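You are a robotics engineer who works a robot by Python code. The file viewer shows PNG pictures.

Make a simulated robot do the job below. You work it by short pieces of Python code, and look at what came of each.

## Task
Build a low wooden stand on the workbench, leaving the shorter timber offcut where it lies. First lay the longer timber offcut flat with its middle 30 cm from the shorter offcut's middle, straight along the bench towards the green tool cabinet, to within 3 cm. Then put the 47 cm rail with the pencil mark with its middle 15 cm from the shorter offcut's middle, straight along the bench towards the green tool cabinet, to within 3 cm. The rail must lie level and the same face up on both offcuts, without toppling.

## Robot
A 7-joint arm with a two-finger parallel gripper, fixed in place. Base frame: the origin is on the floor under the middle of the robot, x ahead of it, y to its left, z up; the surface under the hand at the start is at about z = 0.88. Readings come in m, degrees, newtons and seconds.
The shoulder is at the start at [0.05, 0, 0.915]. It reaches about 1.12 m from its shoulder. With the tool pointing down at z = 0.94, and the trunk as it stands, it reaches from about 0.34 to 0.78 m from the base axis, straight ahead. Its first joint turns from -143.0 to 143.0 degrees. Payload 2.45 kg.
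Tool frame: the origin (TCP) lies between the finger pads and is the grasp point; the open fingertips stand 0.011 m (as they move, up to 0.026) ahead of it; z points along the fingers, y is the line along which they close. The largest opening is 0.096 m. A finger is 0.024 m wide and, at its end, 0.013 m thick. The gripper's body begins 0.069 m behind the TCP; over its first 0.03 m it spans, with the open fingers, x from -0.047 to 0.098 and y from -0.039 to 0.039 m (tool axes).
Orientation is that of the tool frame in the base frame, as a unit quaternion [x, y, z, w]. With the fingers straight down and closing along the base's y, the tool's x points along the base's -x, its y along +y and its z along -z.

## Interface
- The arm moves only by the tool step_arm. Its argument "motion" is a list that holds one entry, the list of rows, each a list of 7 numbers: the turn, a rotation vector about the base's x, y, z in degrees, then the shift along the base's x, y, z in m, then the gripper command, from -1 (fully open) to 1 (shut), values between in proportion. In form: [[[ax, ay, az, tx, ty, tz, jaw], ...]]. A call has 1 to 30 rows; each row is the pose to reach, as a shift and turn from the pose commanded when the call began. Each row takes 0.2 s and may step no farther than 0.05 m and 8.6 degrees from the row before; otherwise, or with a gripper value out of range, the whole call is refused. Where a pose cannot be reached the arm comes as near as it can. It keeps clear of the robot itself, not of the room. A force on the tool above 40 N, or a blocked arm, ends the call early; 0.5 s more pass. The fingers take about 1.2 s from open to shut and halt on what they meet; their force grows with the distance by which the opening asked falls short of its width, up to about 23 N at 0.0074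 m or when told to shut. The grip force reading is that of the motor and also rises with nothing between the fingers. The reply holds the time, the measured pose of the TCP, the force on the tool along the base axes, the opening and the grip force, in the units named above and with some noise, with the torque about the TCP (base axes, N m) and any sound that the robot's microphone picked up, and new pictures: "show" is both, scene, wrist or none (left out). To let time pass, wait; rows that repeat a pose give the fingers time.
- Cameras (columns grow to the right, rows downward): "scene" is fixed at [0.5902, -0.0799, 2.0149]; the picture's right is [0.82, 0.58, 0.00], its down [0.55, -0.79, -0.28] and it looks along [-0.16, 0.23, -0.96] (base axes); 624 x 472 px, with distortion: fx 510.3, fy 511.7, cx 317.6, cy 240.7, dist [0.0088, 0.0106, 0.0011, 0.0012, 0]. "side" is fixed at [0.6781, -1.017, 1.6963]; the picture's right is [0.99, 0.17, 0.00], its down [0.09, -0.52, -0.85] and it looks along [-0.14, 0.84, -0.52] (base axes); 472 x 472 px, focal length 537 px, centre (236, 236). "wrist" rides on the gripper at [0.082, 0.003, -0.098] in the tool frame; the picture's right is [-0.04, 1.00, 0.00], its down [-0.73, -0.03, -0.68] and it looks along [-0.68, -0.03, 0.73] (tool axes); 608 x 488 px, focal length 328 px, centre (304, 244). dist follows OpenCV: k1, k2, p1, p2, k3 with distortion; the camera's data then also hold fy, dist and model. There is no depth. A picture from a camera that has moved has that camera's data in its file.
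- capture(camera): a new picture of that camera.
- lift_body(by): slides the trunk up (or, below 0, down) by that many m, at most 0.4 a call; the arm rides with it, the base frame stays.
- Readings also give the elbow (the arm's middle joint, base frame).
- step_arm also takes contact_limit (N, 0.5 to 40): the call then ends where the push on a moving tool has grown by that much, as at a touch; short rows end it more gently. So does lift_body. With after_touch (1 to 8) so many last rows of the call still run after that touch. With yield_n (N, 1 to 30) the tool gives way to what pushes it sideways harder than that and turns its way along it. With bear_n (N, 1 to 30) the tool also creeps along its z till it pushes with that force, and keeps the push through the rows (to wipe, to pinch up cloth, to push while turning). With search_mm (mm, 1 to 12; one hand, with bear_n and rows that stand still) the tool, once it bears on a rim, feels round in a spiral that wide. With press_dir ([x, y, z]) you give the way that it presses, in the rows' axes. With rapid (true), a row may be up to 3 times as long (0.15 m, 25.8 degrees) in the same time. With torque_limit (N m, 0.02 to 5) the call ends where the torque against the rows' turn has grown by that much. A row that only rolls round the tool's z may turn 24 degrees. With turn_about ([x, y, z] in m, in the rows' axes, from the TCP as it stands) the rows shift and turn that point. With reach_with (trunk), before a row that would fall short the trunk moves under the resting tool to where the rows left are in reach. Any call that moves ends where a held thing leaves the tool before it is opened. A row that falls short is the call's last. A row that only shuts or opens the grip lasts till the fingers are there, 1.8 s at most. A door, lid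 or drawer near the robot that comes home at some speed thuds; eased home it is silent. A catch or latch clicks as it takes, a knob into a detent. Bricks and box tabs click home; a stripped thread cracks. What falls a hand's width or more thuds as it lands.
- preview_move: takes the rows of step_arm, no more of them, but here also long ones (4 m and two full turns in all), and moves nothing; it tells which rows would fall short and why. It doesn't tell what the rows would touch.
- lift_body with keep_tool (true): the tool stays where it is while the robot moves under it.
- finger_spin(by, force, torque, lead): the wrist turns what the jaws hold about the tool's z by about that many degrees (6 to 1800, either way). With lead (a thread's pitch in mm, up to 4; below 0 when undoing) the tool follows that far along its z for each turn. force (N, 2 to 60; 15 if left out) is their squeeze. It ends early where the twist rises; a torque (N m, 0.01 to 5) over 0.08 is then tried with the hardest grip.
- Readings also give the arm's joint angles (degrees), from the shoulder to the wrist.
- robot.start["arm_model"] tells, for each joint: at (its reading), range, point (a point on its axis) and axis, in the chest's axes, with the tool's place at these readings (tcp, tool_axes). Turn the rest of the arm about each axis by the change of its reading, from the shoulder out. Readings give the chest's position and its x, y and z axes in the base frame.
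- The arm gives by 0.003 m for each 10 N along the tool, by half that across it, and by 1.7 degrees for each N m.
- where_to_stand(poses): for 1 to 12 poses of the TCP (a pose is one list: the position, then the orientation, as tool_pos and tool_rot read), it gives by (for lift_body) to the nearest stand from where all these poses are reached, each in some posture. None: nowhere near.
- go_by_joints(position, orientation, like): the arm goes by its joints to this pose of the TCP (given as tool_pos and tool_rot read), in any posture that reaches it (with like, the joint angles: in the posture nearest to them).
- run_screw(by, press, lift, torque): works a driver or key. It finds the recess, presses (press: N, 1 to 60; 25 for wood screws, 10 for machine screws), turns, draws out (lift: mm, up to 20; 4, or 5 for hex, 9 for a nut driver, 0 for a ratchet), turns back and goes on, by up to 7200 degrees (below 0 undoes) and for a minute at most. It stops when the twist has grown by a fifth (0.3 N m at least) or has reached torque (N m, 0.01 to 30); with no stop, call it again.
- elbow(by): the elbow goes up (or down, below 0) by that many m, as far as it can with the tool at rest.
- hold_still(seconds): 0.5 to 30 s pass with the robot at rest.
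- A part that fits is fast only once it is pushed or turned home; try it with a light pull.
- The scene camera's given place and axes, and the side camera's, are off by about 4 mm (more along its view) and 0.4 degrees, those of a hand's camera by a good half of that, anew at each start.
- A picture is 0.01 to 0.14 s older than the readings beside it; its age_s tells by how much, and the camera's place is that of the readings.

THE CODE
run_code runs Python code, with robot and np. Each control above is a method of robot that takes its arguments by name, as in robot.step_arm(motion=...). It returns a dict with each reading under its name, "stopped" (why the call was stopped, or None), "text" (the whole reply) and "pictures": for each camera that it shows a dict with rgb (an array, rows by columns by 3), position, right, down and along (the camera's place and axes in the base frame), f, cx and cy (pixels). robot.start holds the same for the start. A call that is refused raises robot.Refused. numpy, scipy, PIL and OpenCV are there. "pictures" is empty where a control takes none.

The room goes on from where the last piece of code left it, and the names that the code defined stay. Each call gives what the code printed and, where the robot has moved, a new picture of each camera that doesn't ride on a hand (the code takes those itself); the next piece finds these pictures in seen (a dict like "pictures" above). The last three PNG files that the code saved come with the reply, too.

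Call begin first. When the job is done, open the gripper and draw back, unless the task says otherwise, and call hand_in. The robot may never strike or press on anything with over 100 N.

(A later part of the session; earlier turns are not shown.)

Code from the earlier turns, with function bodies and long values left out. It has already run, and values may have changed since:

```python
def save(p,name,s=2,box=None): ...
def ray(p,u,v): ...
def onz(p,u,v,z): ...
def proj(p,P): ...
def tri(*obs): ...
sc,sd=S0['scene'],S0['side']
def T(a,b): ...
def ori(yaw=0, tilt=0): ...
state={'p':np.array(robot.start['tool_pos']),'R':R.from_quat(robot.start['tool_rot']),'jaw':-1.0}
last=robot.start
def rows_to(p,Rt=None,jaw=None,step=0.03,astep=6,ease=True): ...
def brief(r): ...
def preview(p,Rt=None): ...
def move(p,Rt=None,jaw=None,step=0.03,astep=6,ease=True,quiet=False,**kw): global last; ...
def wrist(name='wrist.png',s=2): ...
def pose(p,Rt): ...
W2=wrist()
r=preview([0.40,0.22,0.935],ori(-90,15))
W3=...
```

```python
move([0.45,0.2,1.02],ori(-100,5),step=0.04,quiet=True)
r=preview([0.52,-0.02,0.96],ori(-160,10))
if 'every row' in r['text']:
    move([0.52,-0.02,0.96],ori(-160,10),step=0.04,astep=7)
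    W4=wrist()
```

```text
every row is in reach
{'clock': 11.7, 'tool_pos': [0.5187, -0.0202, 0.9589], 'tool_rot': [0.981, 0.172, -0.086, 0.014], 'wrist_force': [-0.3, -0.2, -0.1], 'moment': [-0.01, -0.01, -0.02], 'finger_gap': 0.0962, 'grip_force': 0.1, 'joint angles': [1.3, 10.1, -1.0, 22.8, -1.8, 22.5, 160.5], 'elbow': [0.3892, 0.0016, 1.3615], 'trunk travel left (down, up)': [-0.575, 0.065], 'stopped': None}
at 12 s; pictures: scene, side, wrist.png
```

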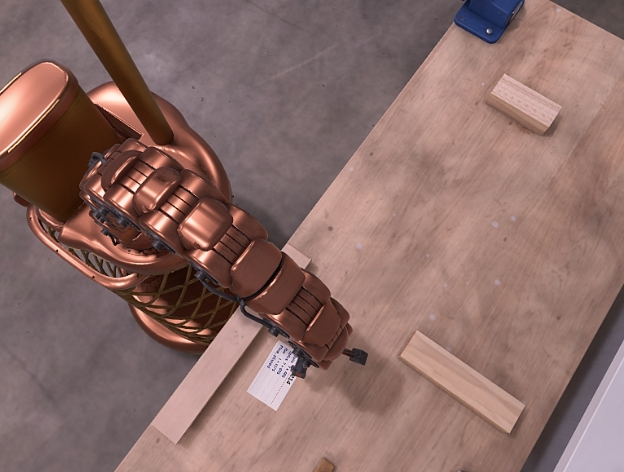

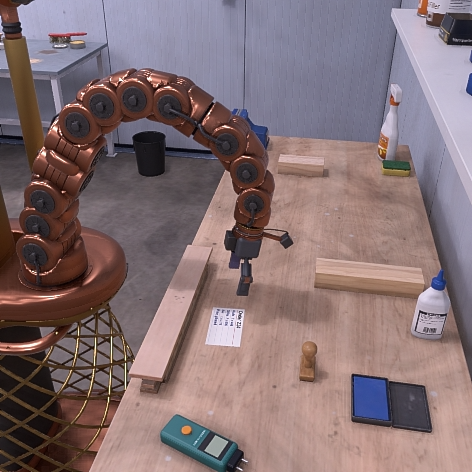

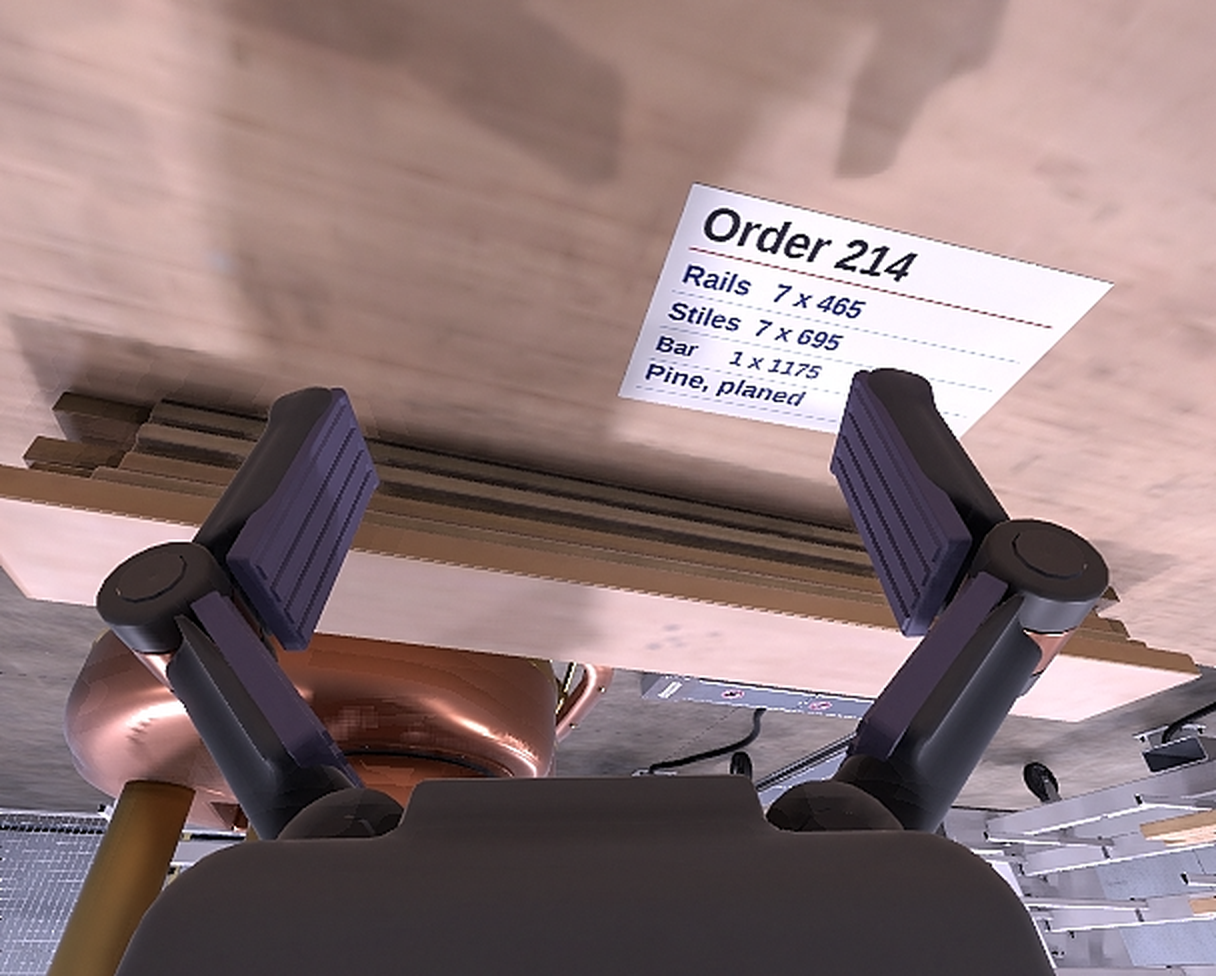

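```python
move([0.55,0.0,1.06],ori(-150,0),step=0.04,astep=7,quiet=True)
move([0.6,0.05,1.06],ori(-75,0),step=0.04,astep=8,quiet=True)
move([0.66,0.106,1.04],ori(0,5),step=0.04,astep=8)
robot.hold_still(seconds=0.5)
W5=wrist('w5.png')
move([0.66,0.20,1.02],ori(-20,5),step=0.04,astep=8)
robot.hold_still(seconds=0.5)
W6=wrist('w6.png')
```

```text
{'clock': 19.0, 'tool_pos': [0.6583, 0.1051, 1.0398], 'tool_rot': [0.0, 0.999, -0.001, 0.042], 'wrist_force': [0.2, 0.0, 0.1], 'moment': [-0.03, 0.03, 0.01], 'finger_gap': 0.0962, 'grip_force': 0.0, 'joint angles': [-22.6, 13.5, 8.8, 13.4, -14.3, 26.7, 12.3], 'elbow': [0.42, 0.0588, 1.3582], 'trunk travel left (down, up)': [-0.575, 0.065], 'stopped': None}
{'clock': 20.9, 'tool_pos': [0.6593, 0.2008, 1.0199], 'tool_rot': [0.171, 0.984, -0.009, 0.04], 'wrist_force': [0.1, -0.2, 0.4], 'moment': [0.02, 0.01, -0.01], 'finger_gap': 0.0962, 'grip_force': 0.0, 'joint angles': [-26.5, 15.6, 4.7, 11.7, -9.6, 27.5, 40.1], 'elbow': [0.4307, 0.1362, 1.3392], 'trunk travel left (down, up)': [-0.575, 0.065], 'stopped': None}
at 21 s; pictures: scene, side, w5.png, w6.png
```

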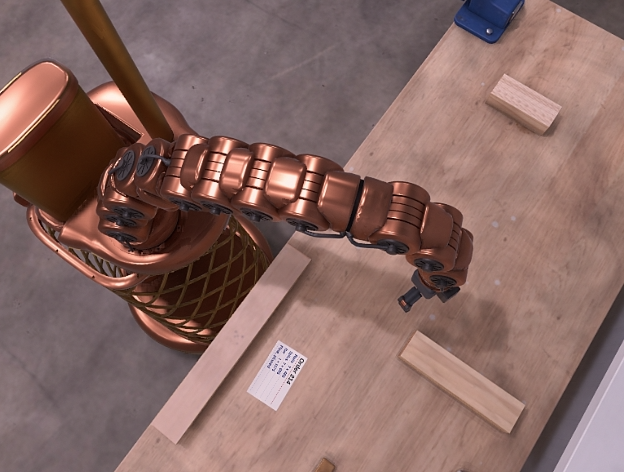

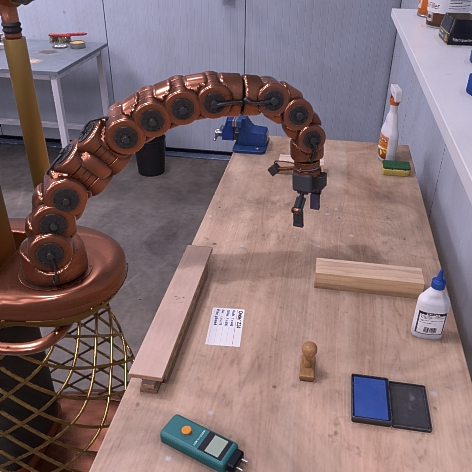

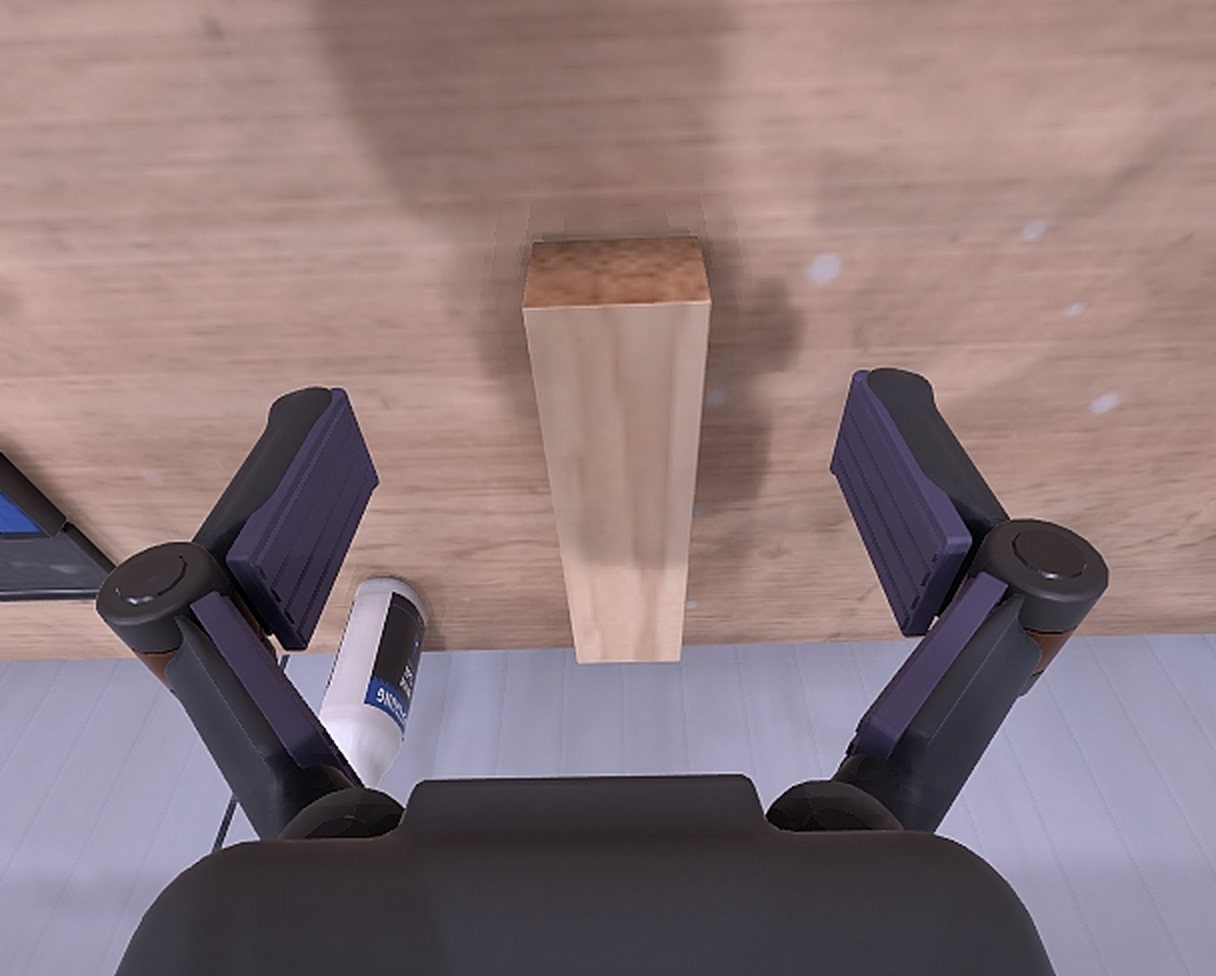

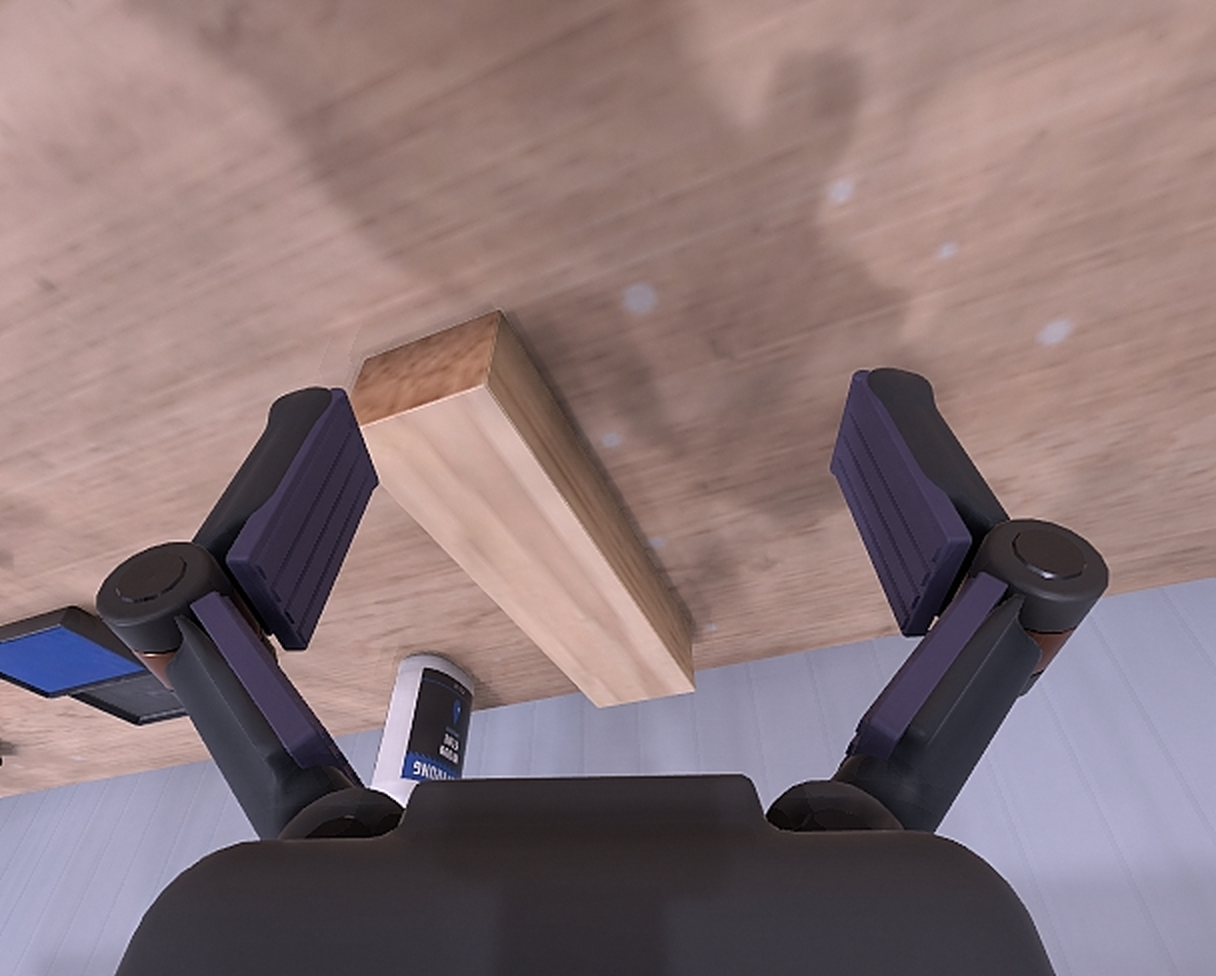

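```python
def h(u,v): return (u/2-.25,v/2-.25)
def TW(*obs):
    X,e=tri(*[(p,*h(*uv)) for p,uv in obs]); print(X,np.round(e,4)); return X
print('long')
TW((W5,(711,302)),(W6,(484,385)))
TW((W5,(699,237)),(W6,(500,310)))
TW((W5,(533,243)),(W6,(364,359)))
TW((W5,(680,661)),(W6,(694,691)))
TW((W5,(578,663)),(W6,(598,708)))
print('spots')
TW((W5,(824,268)),(W6,(639,298)))
TW((W5,(1034,230)),(W6,(841,190)))
TW((W5,(1104,404)),(W6,(1055,332)))
for uv in [(711,302),(524,309),(680,661),(578,663)]: print(onz(W5,*h(*uv),0.93))
r=preview([0.55,0.52,1.04],ori(60,10))
if 'every row' in r['text']:
    move([0.55,0.52,1.04],ori(60,10),step=0.04,astep=8); robot.hold_still(seconds=0.5); W7=wrist('w7.png')
    r=preview([0.44,0.68,1.03],ori(20,10))
    if 'every row' in r['text']:
        move([0.44,0.68,1.03],ori(20,10),step=0.04,astep=8); robot.hold_still(seconds=0.5); W8=wrist('w8.png')
```

```text
long
[0.6935 0.1401 0.9311] [0.001 0.001]
[0.6934 0.1405 0.8844] [0.0011 0.0011]
[0.6932 0.0753 0.8837] [0.0013 0.0013]
[0.9497 0.1395 0.931 ] [0.001 0.001]
[0.9507 0.075  0.9305] [0.0008 0.0008]
spots
[0.7102 0.1928 0.8822] [0.0009 0.0009]
[0.6973 0.272  0.8821] [0.0011 0.0011]
[0.7903 0.3464 0.881 ] [0.001 0.001]
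[0.6953 0.1403 0.93  ]
[0.6952 0.0754 0.93  ]
[0.9537 0.1399 0.93  ]
[0.9531 0.0749 0.93  ]
every row is in reach
{'clock': 24.7, 'tool_pos': [0.5494, 0.5193, 1.0405], 'tool_rot': [-0.496, 0.864, 0.041, 0.076], 'wrist_force': [0.6, 0.0, 0.1], 'moment': [-0.01, 0.02, -0.02], 'finger_gap': 0.0962, 'grip_force': 0.0, 'joint angles': [-47.8, 20.0, 1.7, 4.5, 0.7, 30.8, -15.2], 'elbow': [0.363, 0.3179, 1.2982], 'trunk travel left (down, up)': [-0.575, 0.065], 'stopped': None}
would fall short: row 5, 6, 7 (row 5: joint 6 at its end (1 is at the shoulder); short by 0.028 m and 6.0 degrees; no clear posture reaches the last pose from here; it does with the tool turned by [14.0, 5.0, 3.0] degrees about the base axes; with reach_with the robot looks for a place from which the rows are in reach)
at 25 s; pictures: scene, side, w7.png
```

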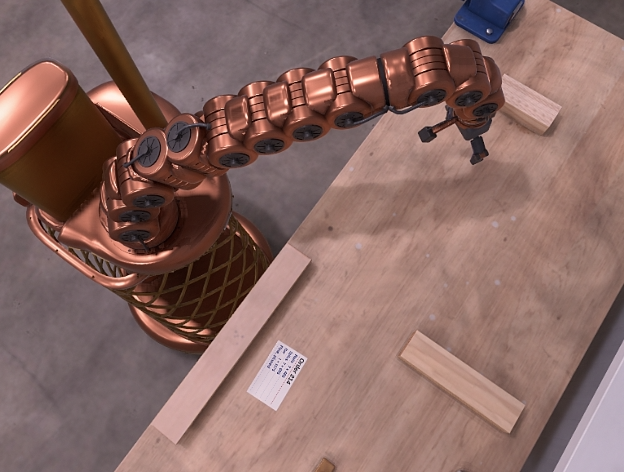

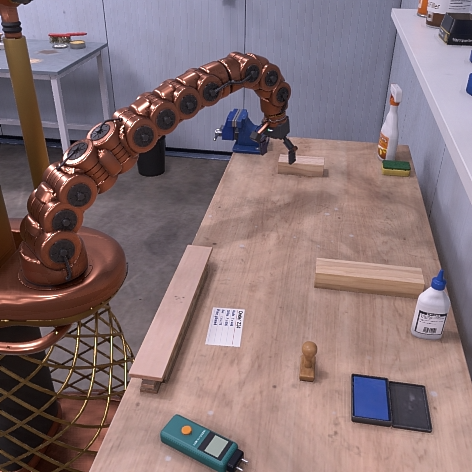

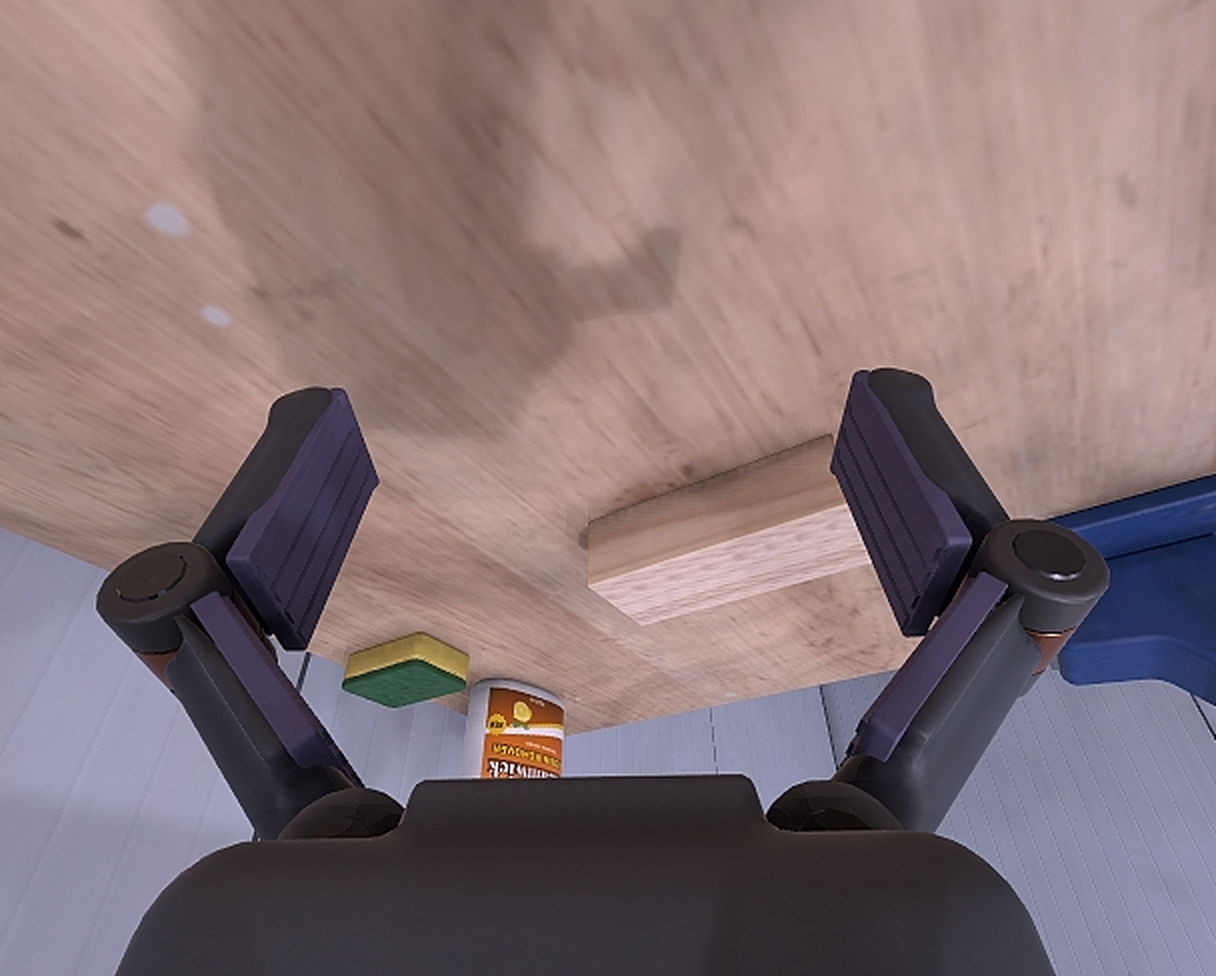

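```python
r=preview([0.59,0.53,1.02],ori(85,20))
if 'every row' in r['text']:
    move([0.59,0.53,1.02],ori(85,20),step=0.04,astep=8); robot.hold_still(seconds=0.5); W8=wrist('w8.png')
r=preview([0.46,0.61,1.02],ori(45,12))
if 'every row' in r['text']:
    move([0.46,0.61,1.02],ori(45,12),step=0.04,astep=8); robot.hold_still(seconds=0.5); W9=wrist('w9.png')
```

```text
every row is in reach
{'clock': 26.7, 'tool_pos': [0.5891, 0.5288, 1.0183], 'tool_rot': [-0.666, 0.726, 0.116, 0.128], 'wrist_force': [-0.2, -0.7, 0.4], 'moment': [0.01, -0.03, 0.01], 'finger_gap': 0.0962, 'grip_force': 0.1, 'joint angles': [-44.5, 21.4, 3.6, 4.1, 11.3, 28.5, -47.0], 'elbow': [0.4052, 0.293, 1.27], 'trunk travel left (down, up)': [-0.575, 0.065], 'stopped': None}
every row is in reach
{'clock': 29.3, 'tool_pos': [0.4592, 0.6092, 1.0201], 'tool_rot': [-0.382, 0.918, 0.039, 0.099], 'wrist_force': [-0.7, 0.7, -0.6], 'moment': [0.01, -0.03, 0.01], 'finger_gap': 0.0962, 'grip_force': 0.0, 'joint angles': [-52.6, 20.3, -3.0, 5.1, 0.0, 28.8, 13.0], 'elbow': [0.296, 0.375, 1.2838], 'trunk travel left (down, up)': [-0.575, 0.065], 'stopped': None}
at 30 s; pictures: scene, side, w8.png, w9.png
```

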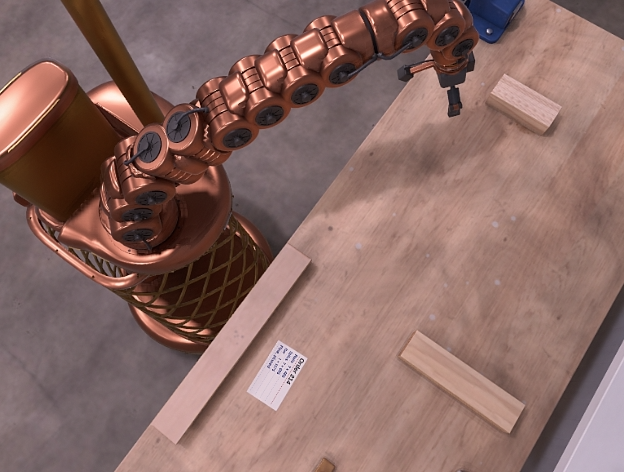

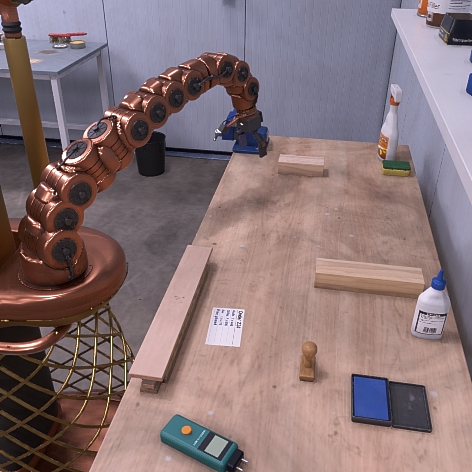

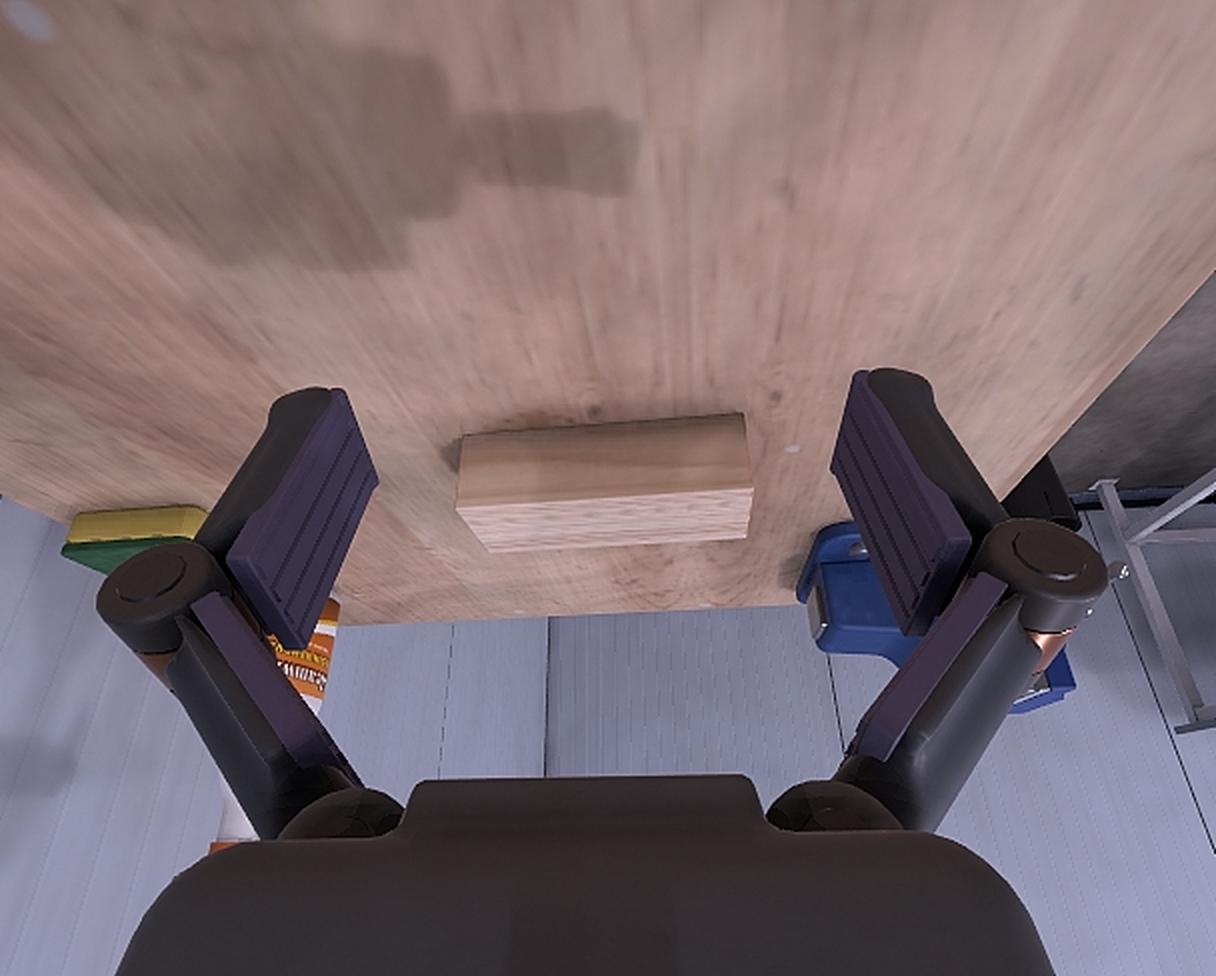

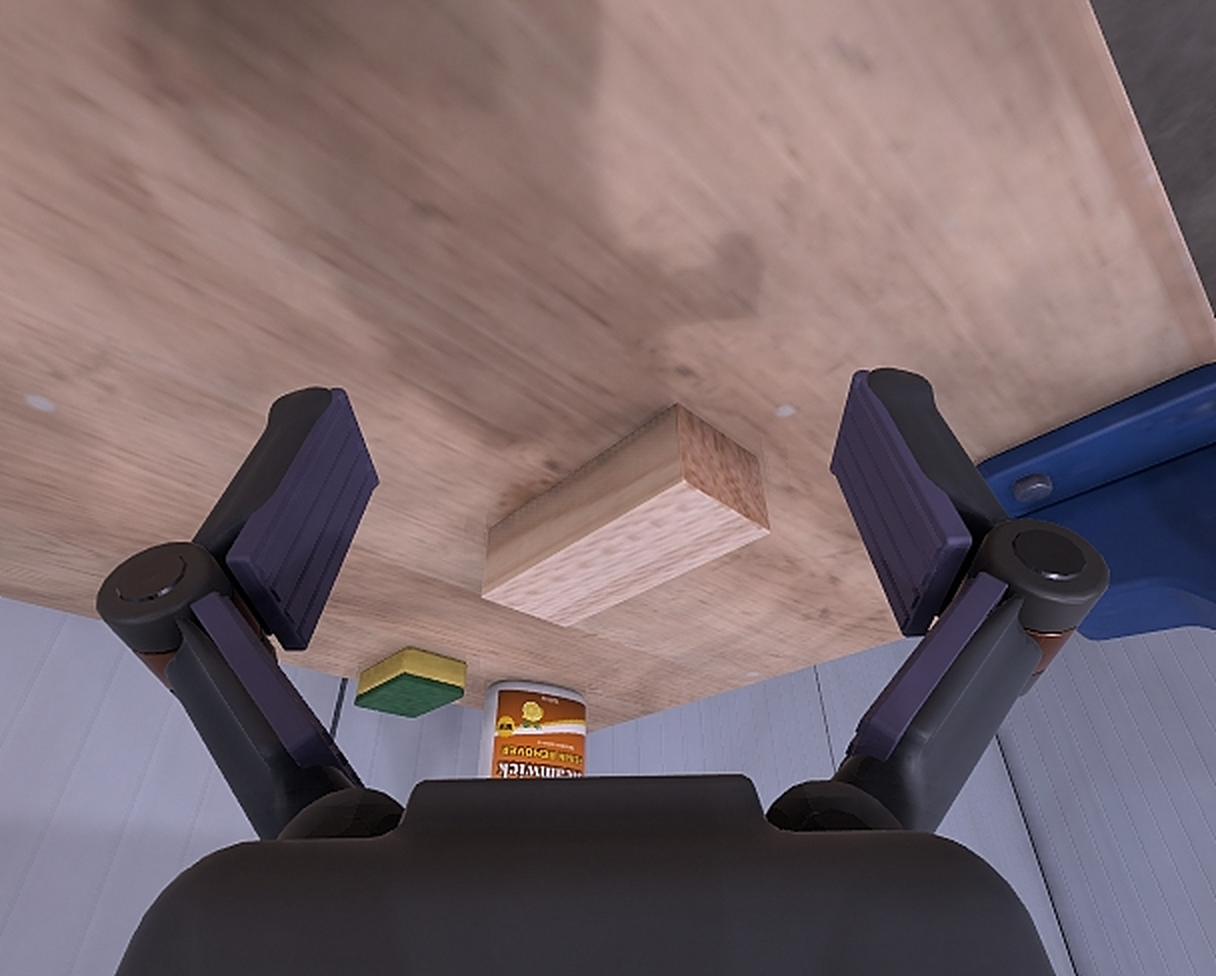

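```python
a=TW((W8,(752,488)),(W9,(685,478)))
b=TW((W8,(746,537)),(W9,(769,531)))
c=TW((W8,(491,552)),(W9,(561,627)),(W7,(641,625)))
d=TW((W8,(457,508)),(W9,(482,597)),(W7,(588,585)))
TW((W8,(743,412)),(W9,(677,403)))
TW((W8,(463,435)),(W9,(490,529)),(W7,(590,521)))
SH=(a+b+c+d)/4; print('short',SH)
print('rail')
TW((W2,(526,516)),(W3,(481,613)))
TW((W2,(709,513)),(W3,(696,607)))
TW((W2,(578,435)),(W3,(544,478)))
TW((W2,(662,433)),(W3,(644,476)))
for t in [5,10,15,20]:
    print('long',t,robot.where_to_stand(poses=[pose([0.82,0.107,0.912],ori(0,t)),pose([0.81,0.107,0.99],ori(0,t))])['text'],robot.where_to_stand(poses=[pose([0.612,0.45,0.912],ori(0,t)),pose([0.612,0.45,0.99],ori(0,t))])['text'])
for t in [10,15,20,25,30,35]:
    print('rail',t,robot.where_to_stand(poses=[pose([0.386,-0.097,0.925],ori(-90,-t)),pose([0.386,-0.097,1.02],ori(-90,-t))])['text'],robot.where_to_stand(poses=[pose([0.612,0.6,0.97],ori(-90,-t)),pose([0.612,0.6,1.01],ori(-90,-t))])['text'])
```

```text
[0.5376 0.7279 0.9267] [0.001 0.001]
[0.5373 0.7904 0.9283] [0.0004 0.0004]
[0.6921 0.7844 0.932 ] [0.0011 0.0007 0.0018]
[0.6943 0.7258 0.9293] [0.0007 0.0005 0.0011]
[0.5377 0.727  0.8809] [0.0002 0.0002]
[0.6951 0.7266 0.882 ] [0.0012 0.0007 0.0017]
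short [0.6153 0.7571 0.9291]
rail
[0.3559 0.1373 0.9337] [0.0002 0.0002]
[0.4215 0.1359 0.933 ] [0.0002 0.0002]
[0.3724 0.1319 0.8813] [0. 0.]
[0.4077 0.1324 0.8821] [0.0002 0.0002]
long 5 by: None by: 0.0
long 10 by: 0.0 by: 0.0
long 15 by: 0.0 by: 0.0
long 20 by: 0.0 by: 0.0
rail 10 by: 0.0 by: None
rail 15 by: 0.0 by: None
rail 20 by: 0.0 by: None
rail 25 by: 0.0 by: None
rail 30 by: 0.0 by: None
rail 35 by: 0.0 by: 0.0
at 30 s; pictures: scene, side
```

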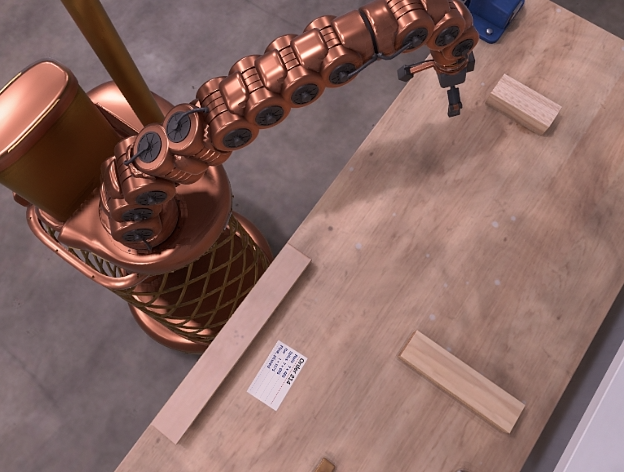

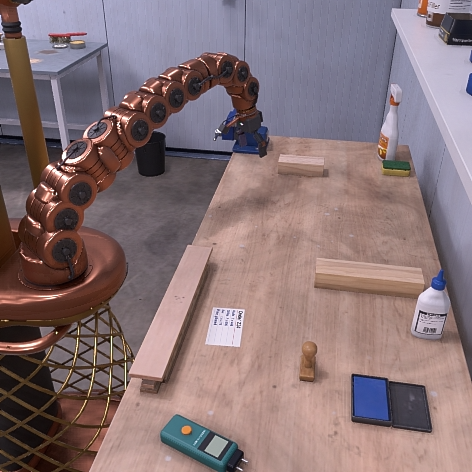

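```python
import time
t0=time.time()
for t in [25,30,35,40,45]:
    out=[]
    for (x,y) in [(0.605,0.597),(0.615,0.607),(0.625,0.617)]:
        for z in [0.972,1.01]:
            out.append(robot.where_to_stand(poses=[pose([x,y,z],ori(-90,-t))]).get('by'))
    print(t,out,round(time.time()-t0,1))
for t in [35,40,45]:
    print('pick',t,robot.where_to_stand(poses=[pose([0.386,-0.097,0.925],ori(-90,-t)),pose([0.386,-0.097,1.02],ori(-90,-t))])['text'])
```

```text
25 [None, None, None, None, None, None] 0.8
30 [0.0, None, None, None, None, None] 1.6
35 [0.0, 0.0, 0.0, 0.0, None, None] 2.3
40 [0.0, 0.0, 0.0, 0.0, 0.0, 0.0] 3.1
45 [0.0, 0.0, 0.0, 0.0, 0.0, 0.0] 3.9
pick 35 by: 0.0
pick 40 by: 0.0
pick 45 by: 0.0
at 30 s; pictures: scene, side
```

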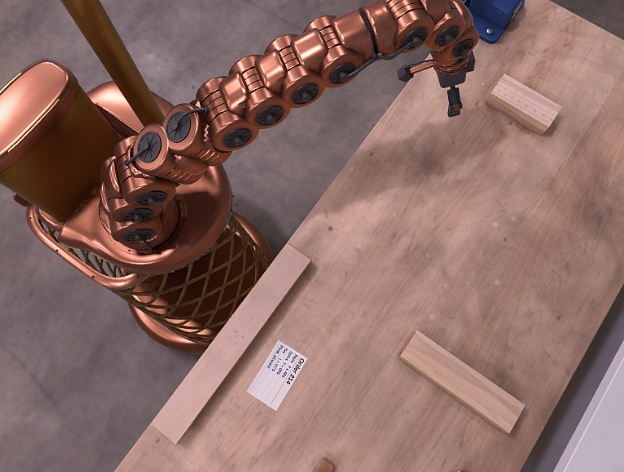

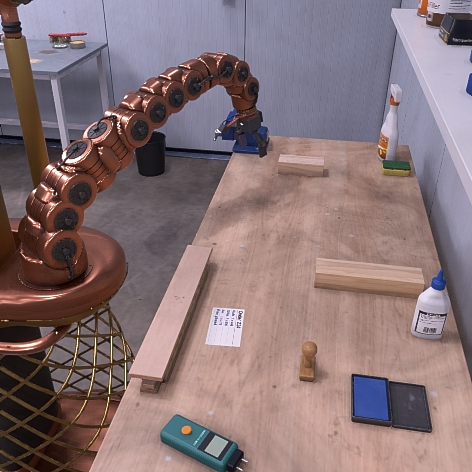

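```python
for z in [1.2,1.25,1.3,1.35,1.4]:
    print(z,onz(sc,*h(1112,940),z),onz(sc,*h(1246,665),z),onz(sd,980/2.5,22/2.5,z),onz(sd,1178/2.5,455/2.5,z))
preview([0.62,0.35,1.03],ori(10,12))
```

```text
1.2 [0.9378 0.0306 1.2   ] [0.9309 0.2684 1.2   ] [0.995  2.3648 1.2   ] [0.9933 0.0792 1.2   ]
1.25 [0.9164 0.0238 1.25  ] [0.91  0.247 1.25 ] [0.963  2.0241 1.25  ] [ 0.9615 -0.0312  1.25  ]
1.3 [0.8951 0.017  1.3   ] [0.8891 0.2256 1.3   ] [0.9311 1.6834 1.3   ] [ 0.9298 -0.1417  1.3   ]
1.35 [0.8738 0.0102 1.35  ] [0.8682 0.2043 1.35  ] [0.8992 1.3427 1.35  ] [ 0.898  -0.2521  1.35  ]
1.4 [0.8525 0.0034 1.4   ] [0.8473 0.1829 1.4   ] [0.8673 1.002  1.4   ] [ 0.8663 -0.3625  1.4   ]
every row is in reach
at 30 s; pictures: scene, side
```

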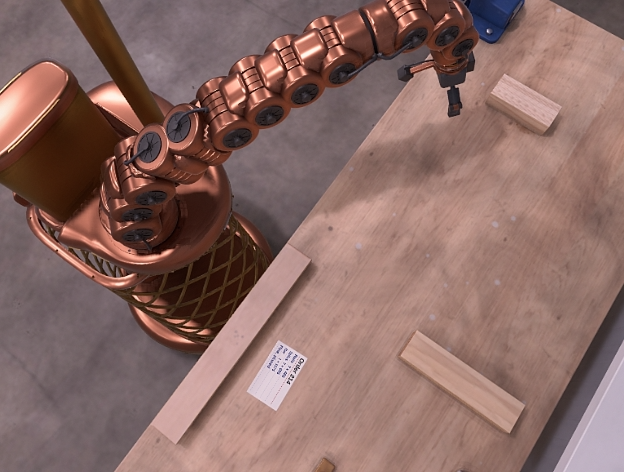

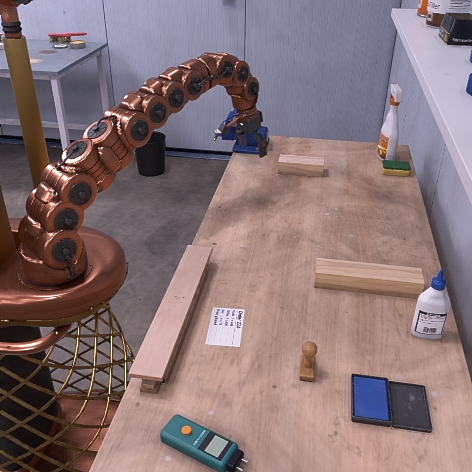

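```python
move([0.62,0.35,1.03],ori(10,12),step=0.04,quiet=True)
r=preview([0.805,0.1075,0.985],ori(0,14))
if 'every row' in r['text']:
    move([0.805,0.1075,0.985],ori(0,14),step=0.035)
    r=robot.hold_still(seconds=0.6); brief(r); F0=np.array(r['wrist_force']);M0=np.array(r['moment'])
    Wp=wrist()
    preview([0.821,0.1075,0.913])
```

```text
every row is in reach
{'clock': 35.0, 'tool_pos': [0.8046, 0.1078, 0.9852], 'tool_rot': [-0.001, 0.993, -0.002, 0.119], 'wrist_force': [-0.3, 0.5, -0.3], 'moment': [0.01, 0.01, 0.0], 'finger_gap': 0.0962, 'grip_force': 0.0, 'joint angles': [-26.2, 23.7, 11.1, 1.0, -8.2, 29.9, 3.2], 'elbow': [0.5118, 0.0946, 1.2325], 'trunk travel left (down, up)': [-0.575, 0.065], 'stopped': None}
{'clock': 35.6, 'tool_pos': [0.8044, 0.1079, 0.9852], 'tool_rot': [-0.001, 0.993, -0.002, 0.12], 'wrist_force': [-0.1, -0.4, 0.2], 'moment': [-0.01, -0.04, 0.0], 'finger_gap': 0.0962, 'grip_force': 0.0, 'joint angles': [-26.3, 23.7, 11.1, 1.1, -8.4, 29.8, 3.3], 'elbow': [0.5144, 0.0946, 1.2322], 'trunk travel left (down, up)': [-0.575, 0.065], 'stopped': None}
every row is in reach
at 36 s; pictures: scene, side, wrist.png
```

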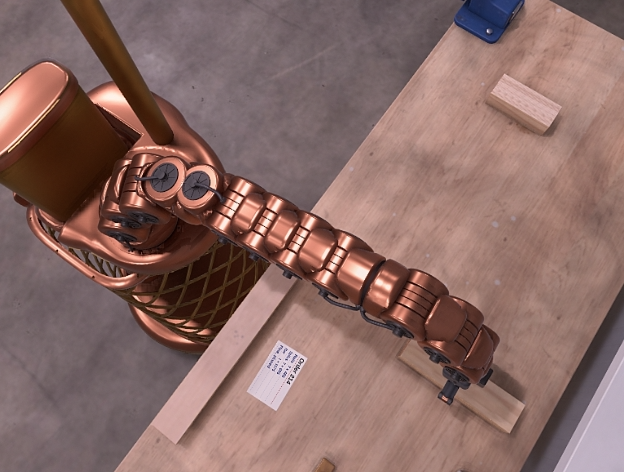

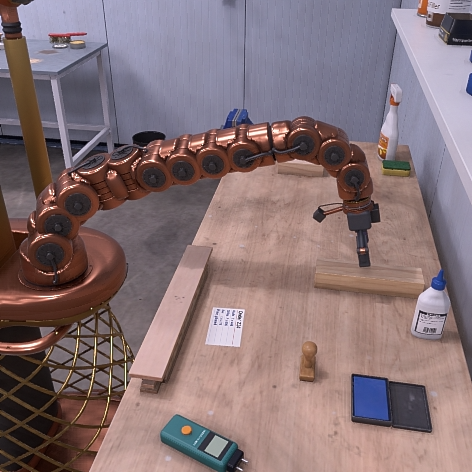

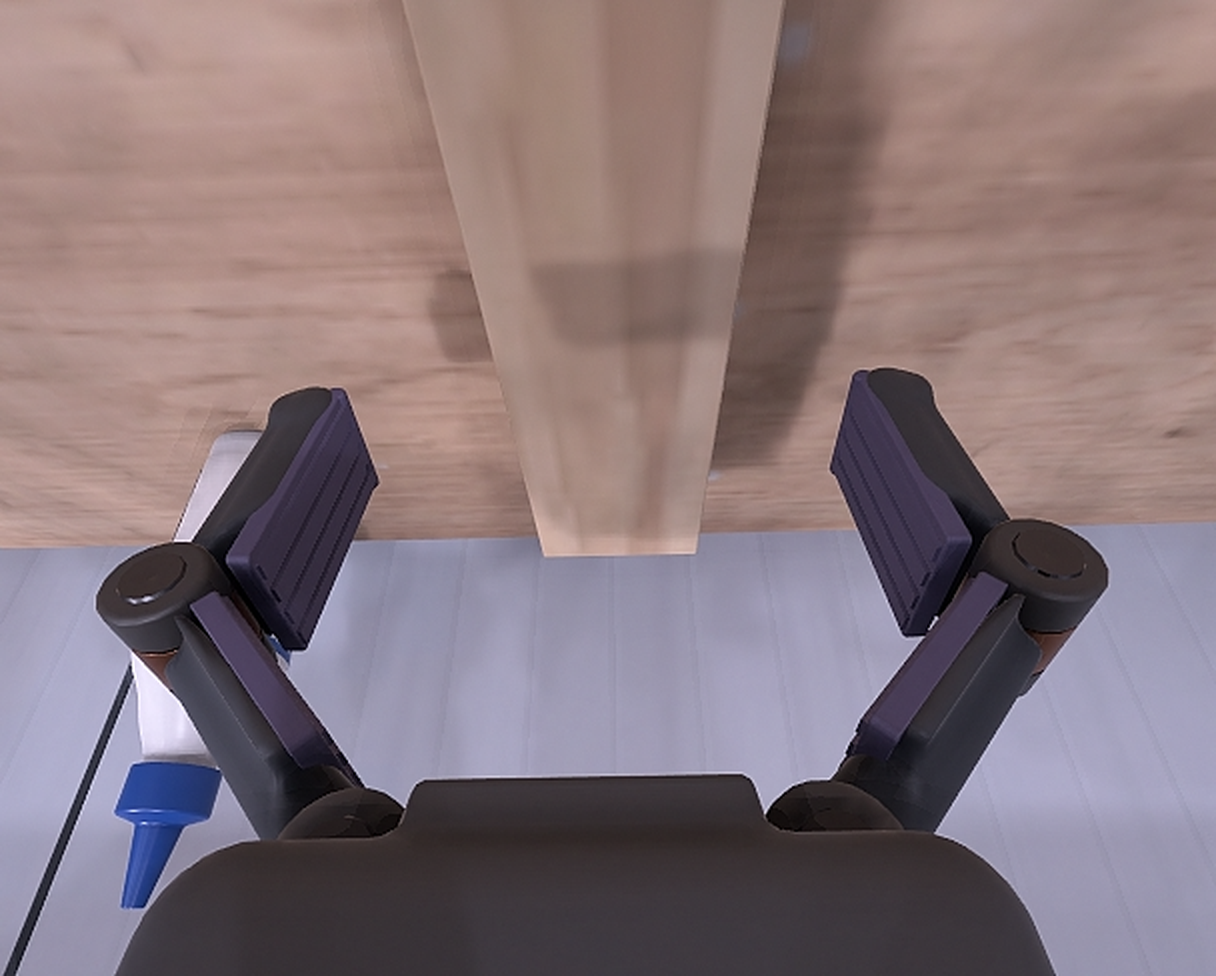

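```python
for uv in [(404,0),(783,0),(544,557),(696,553)]: print(onz(Wp,*h(*uv),0.93))
r=move([0.821,0.1075,0.913],step=0.02,contact_limit=6)
def grip(j,n=1):
    global last
    r=robot.step_arm(motion=[[[0,0,0,0,0,0,float(j)]]*n]); state['jaw']=j; last=r; return r
if not r['stopped']:
    # close gently: first near the width, then fully
    r=grip(-0.5); brief(r)
    r=grip(1.0,3); brief(r)
    wrist()
```

```text
[0.7466 0.0749 0.93  ]
[0.7491 0.1393 0.93  ]
[0.9509 0.0743 0.93  ]
[0.9501 0.1394 0.93  ]
{'clock': 39.0, 'tool_pos': [0.8199, 0.1079, 0.9113], 'tool_rot': [-0.001, 0.993, -0.002, 0.12], 'wrist_force': [0.7, -0.9, -0.6], 'moment': [-0.01, -0.04, 0.02], 'finger_gap': 0.0962, 'grip_force': 0.0, 'joint angles': [-25.6, 25.9, 11.2, 1.3, -5.7, 27.6, 3.1], 'elbow': [0.5309, 0.0986, 1.1821], 'trunk travel left (down, up)': [-0.575, 0.065], 'stopped': None}
{'clock': 39.8, 'tool_pos': [0.8198, 0.108, 0.9112], 'tool_rot': [-0.001, 0.993, -0.002, 0.12], 'wrist_force': [-0.1, 0.3, -0.6], 'moment': [-0.03, 0.01, 0.04], 'finger_gap': 0.072, 'grip_force': 0.0, 'joint angles': [-25.6, 25.9, 11.1, 1.3, -5.7, 27.5, 3.1], 'elbow': [0.5309, 0.0986, 1.1821], 'trunk travel left (down, up)': [-0.575, 0.065], 'stopped': None}
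{'clock': 41.0, 'tool_pos': [0.8195, 0.108, 0.9113], 'tool_rot': [-0.001, 0.993, -0.003, 0.119], 'wrist_force': [0.0, -0.3, 0.3], 'moment': [-0.01, 0.05, 0.06], 'finger_gap': 0.0661, 'grip_force': 23.1, 'joint angles': [-25.6, 25.9, 11.1, 1.3, -5.7, 27.6, 3.1], 'elbow': [0.5281, 0.0981, 1.1841], 'trunk travel left (down, up)': [-0.575, 0.065], 'stopped': None}
at 41 s; pictures: scene, side, wrist.png
```

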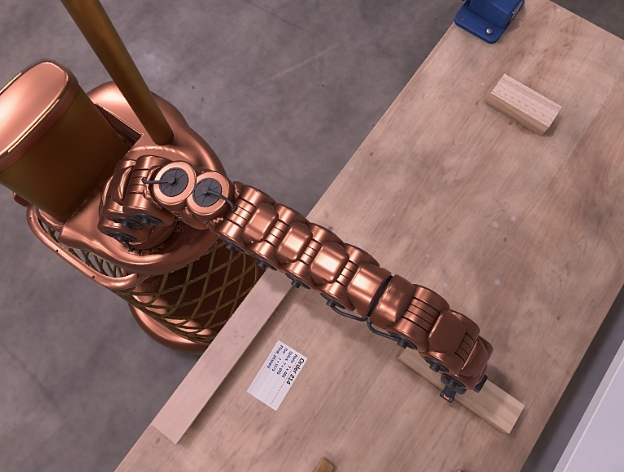

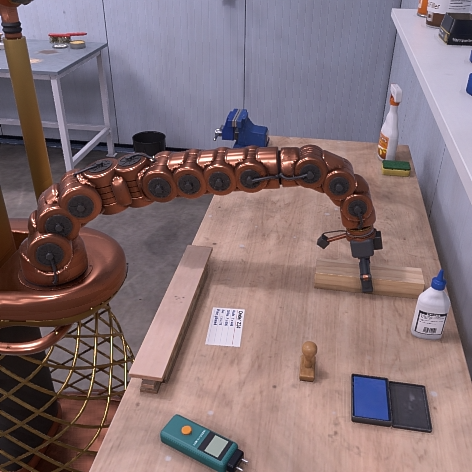

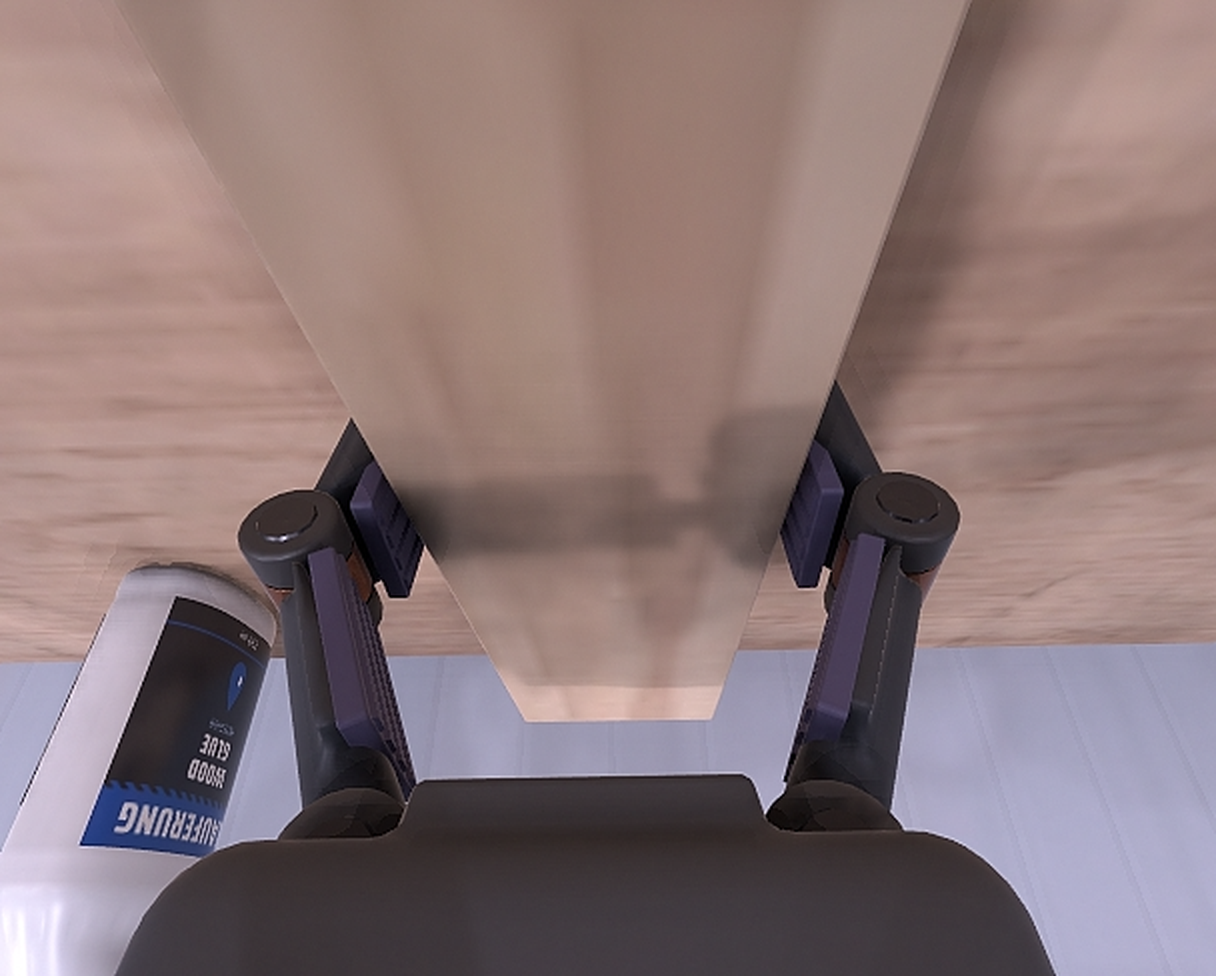

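```python
move([0.818,0.1075,0.935],step=0.008,quiet=True)
move([0.805,0.1075,0.975],step=0.015,quiet=True)
brief(robot.hold_still(seconds=1.0))
wrist()
preview([0.613,0.457,0.975])
```

```text
{'clock': 44.5, 'tool_pos': [0.8066, 0.1082, 0.9734], 'tool_rot': [-0.001, 0.993, -0.003, 0.119], 'wrist_force': [0.0, -0.8, -3.9], 'moment': [0.0, 0.05, 0.01], 'finger_gap': 0.0661, 'grip_force': 23.1, 'joint angles': [-25.4, 23.6, 10.7, 1.9, -8.2, 28.9, 3.7], 'elbow': [0.5128, 0.092, 1.2309], 'trunk travel left (down, up)': [-0.575, 0.065], 'stopped': None}
every row is in reach
at 44 s; pictures: scene, side, wrist.png
```

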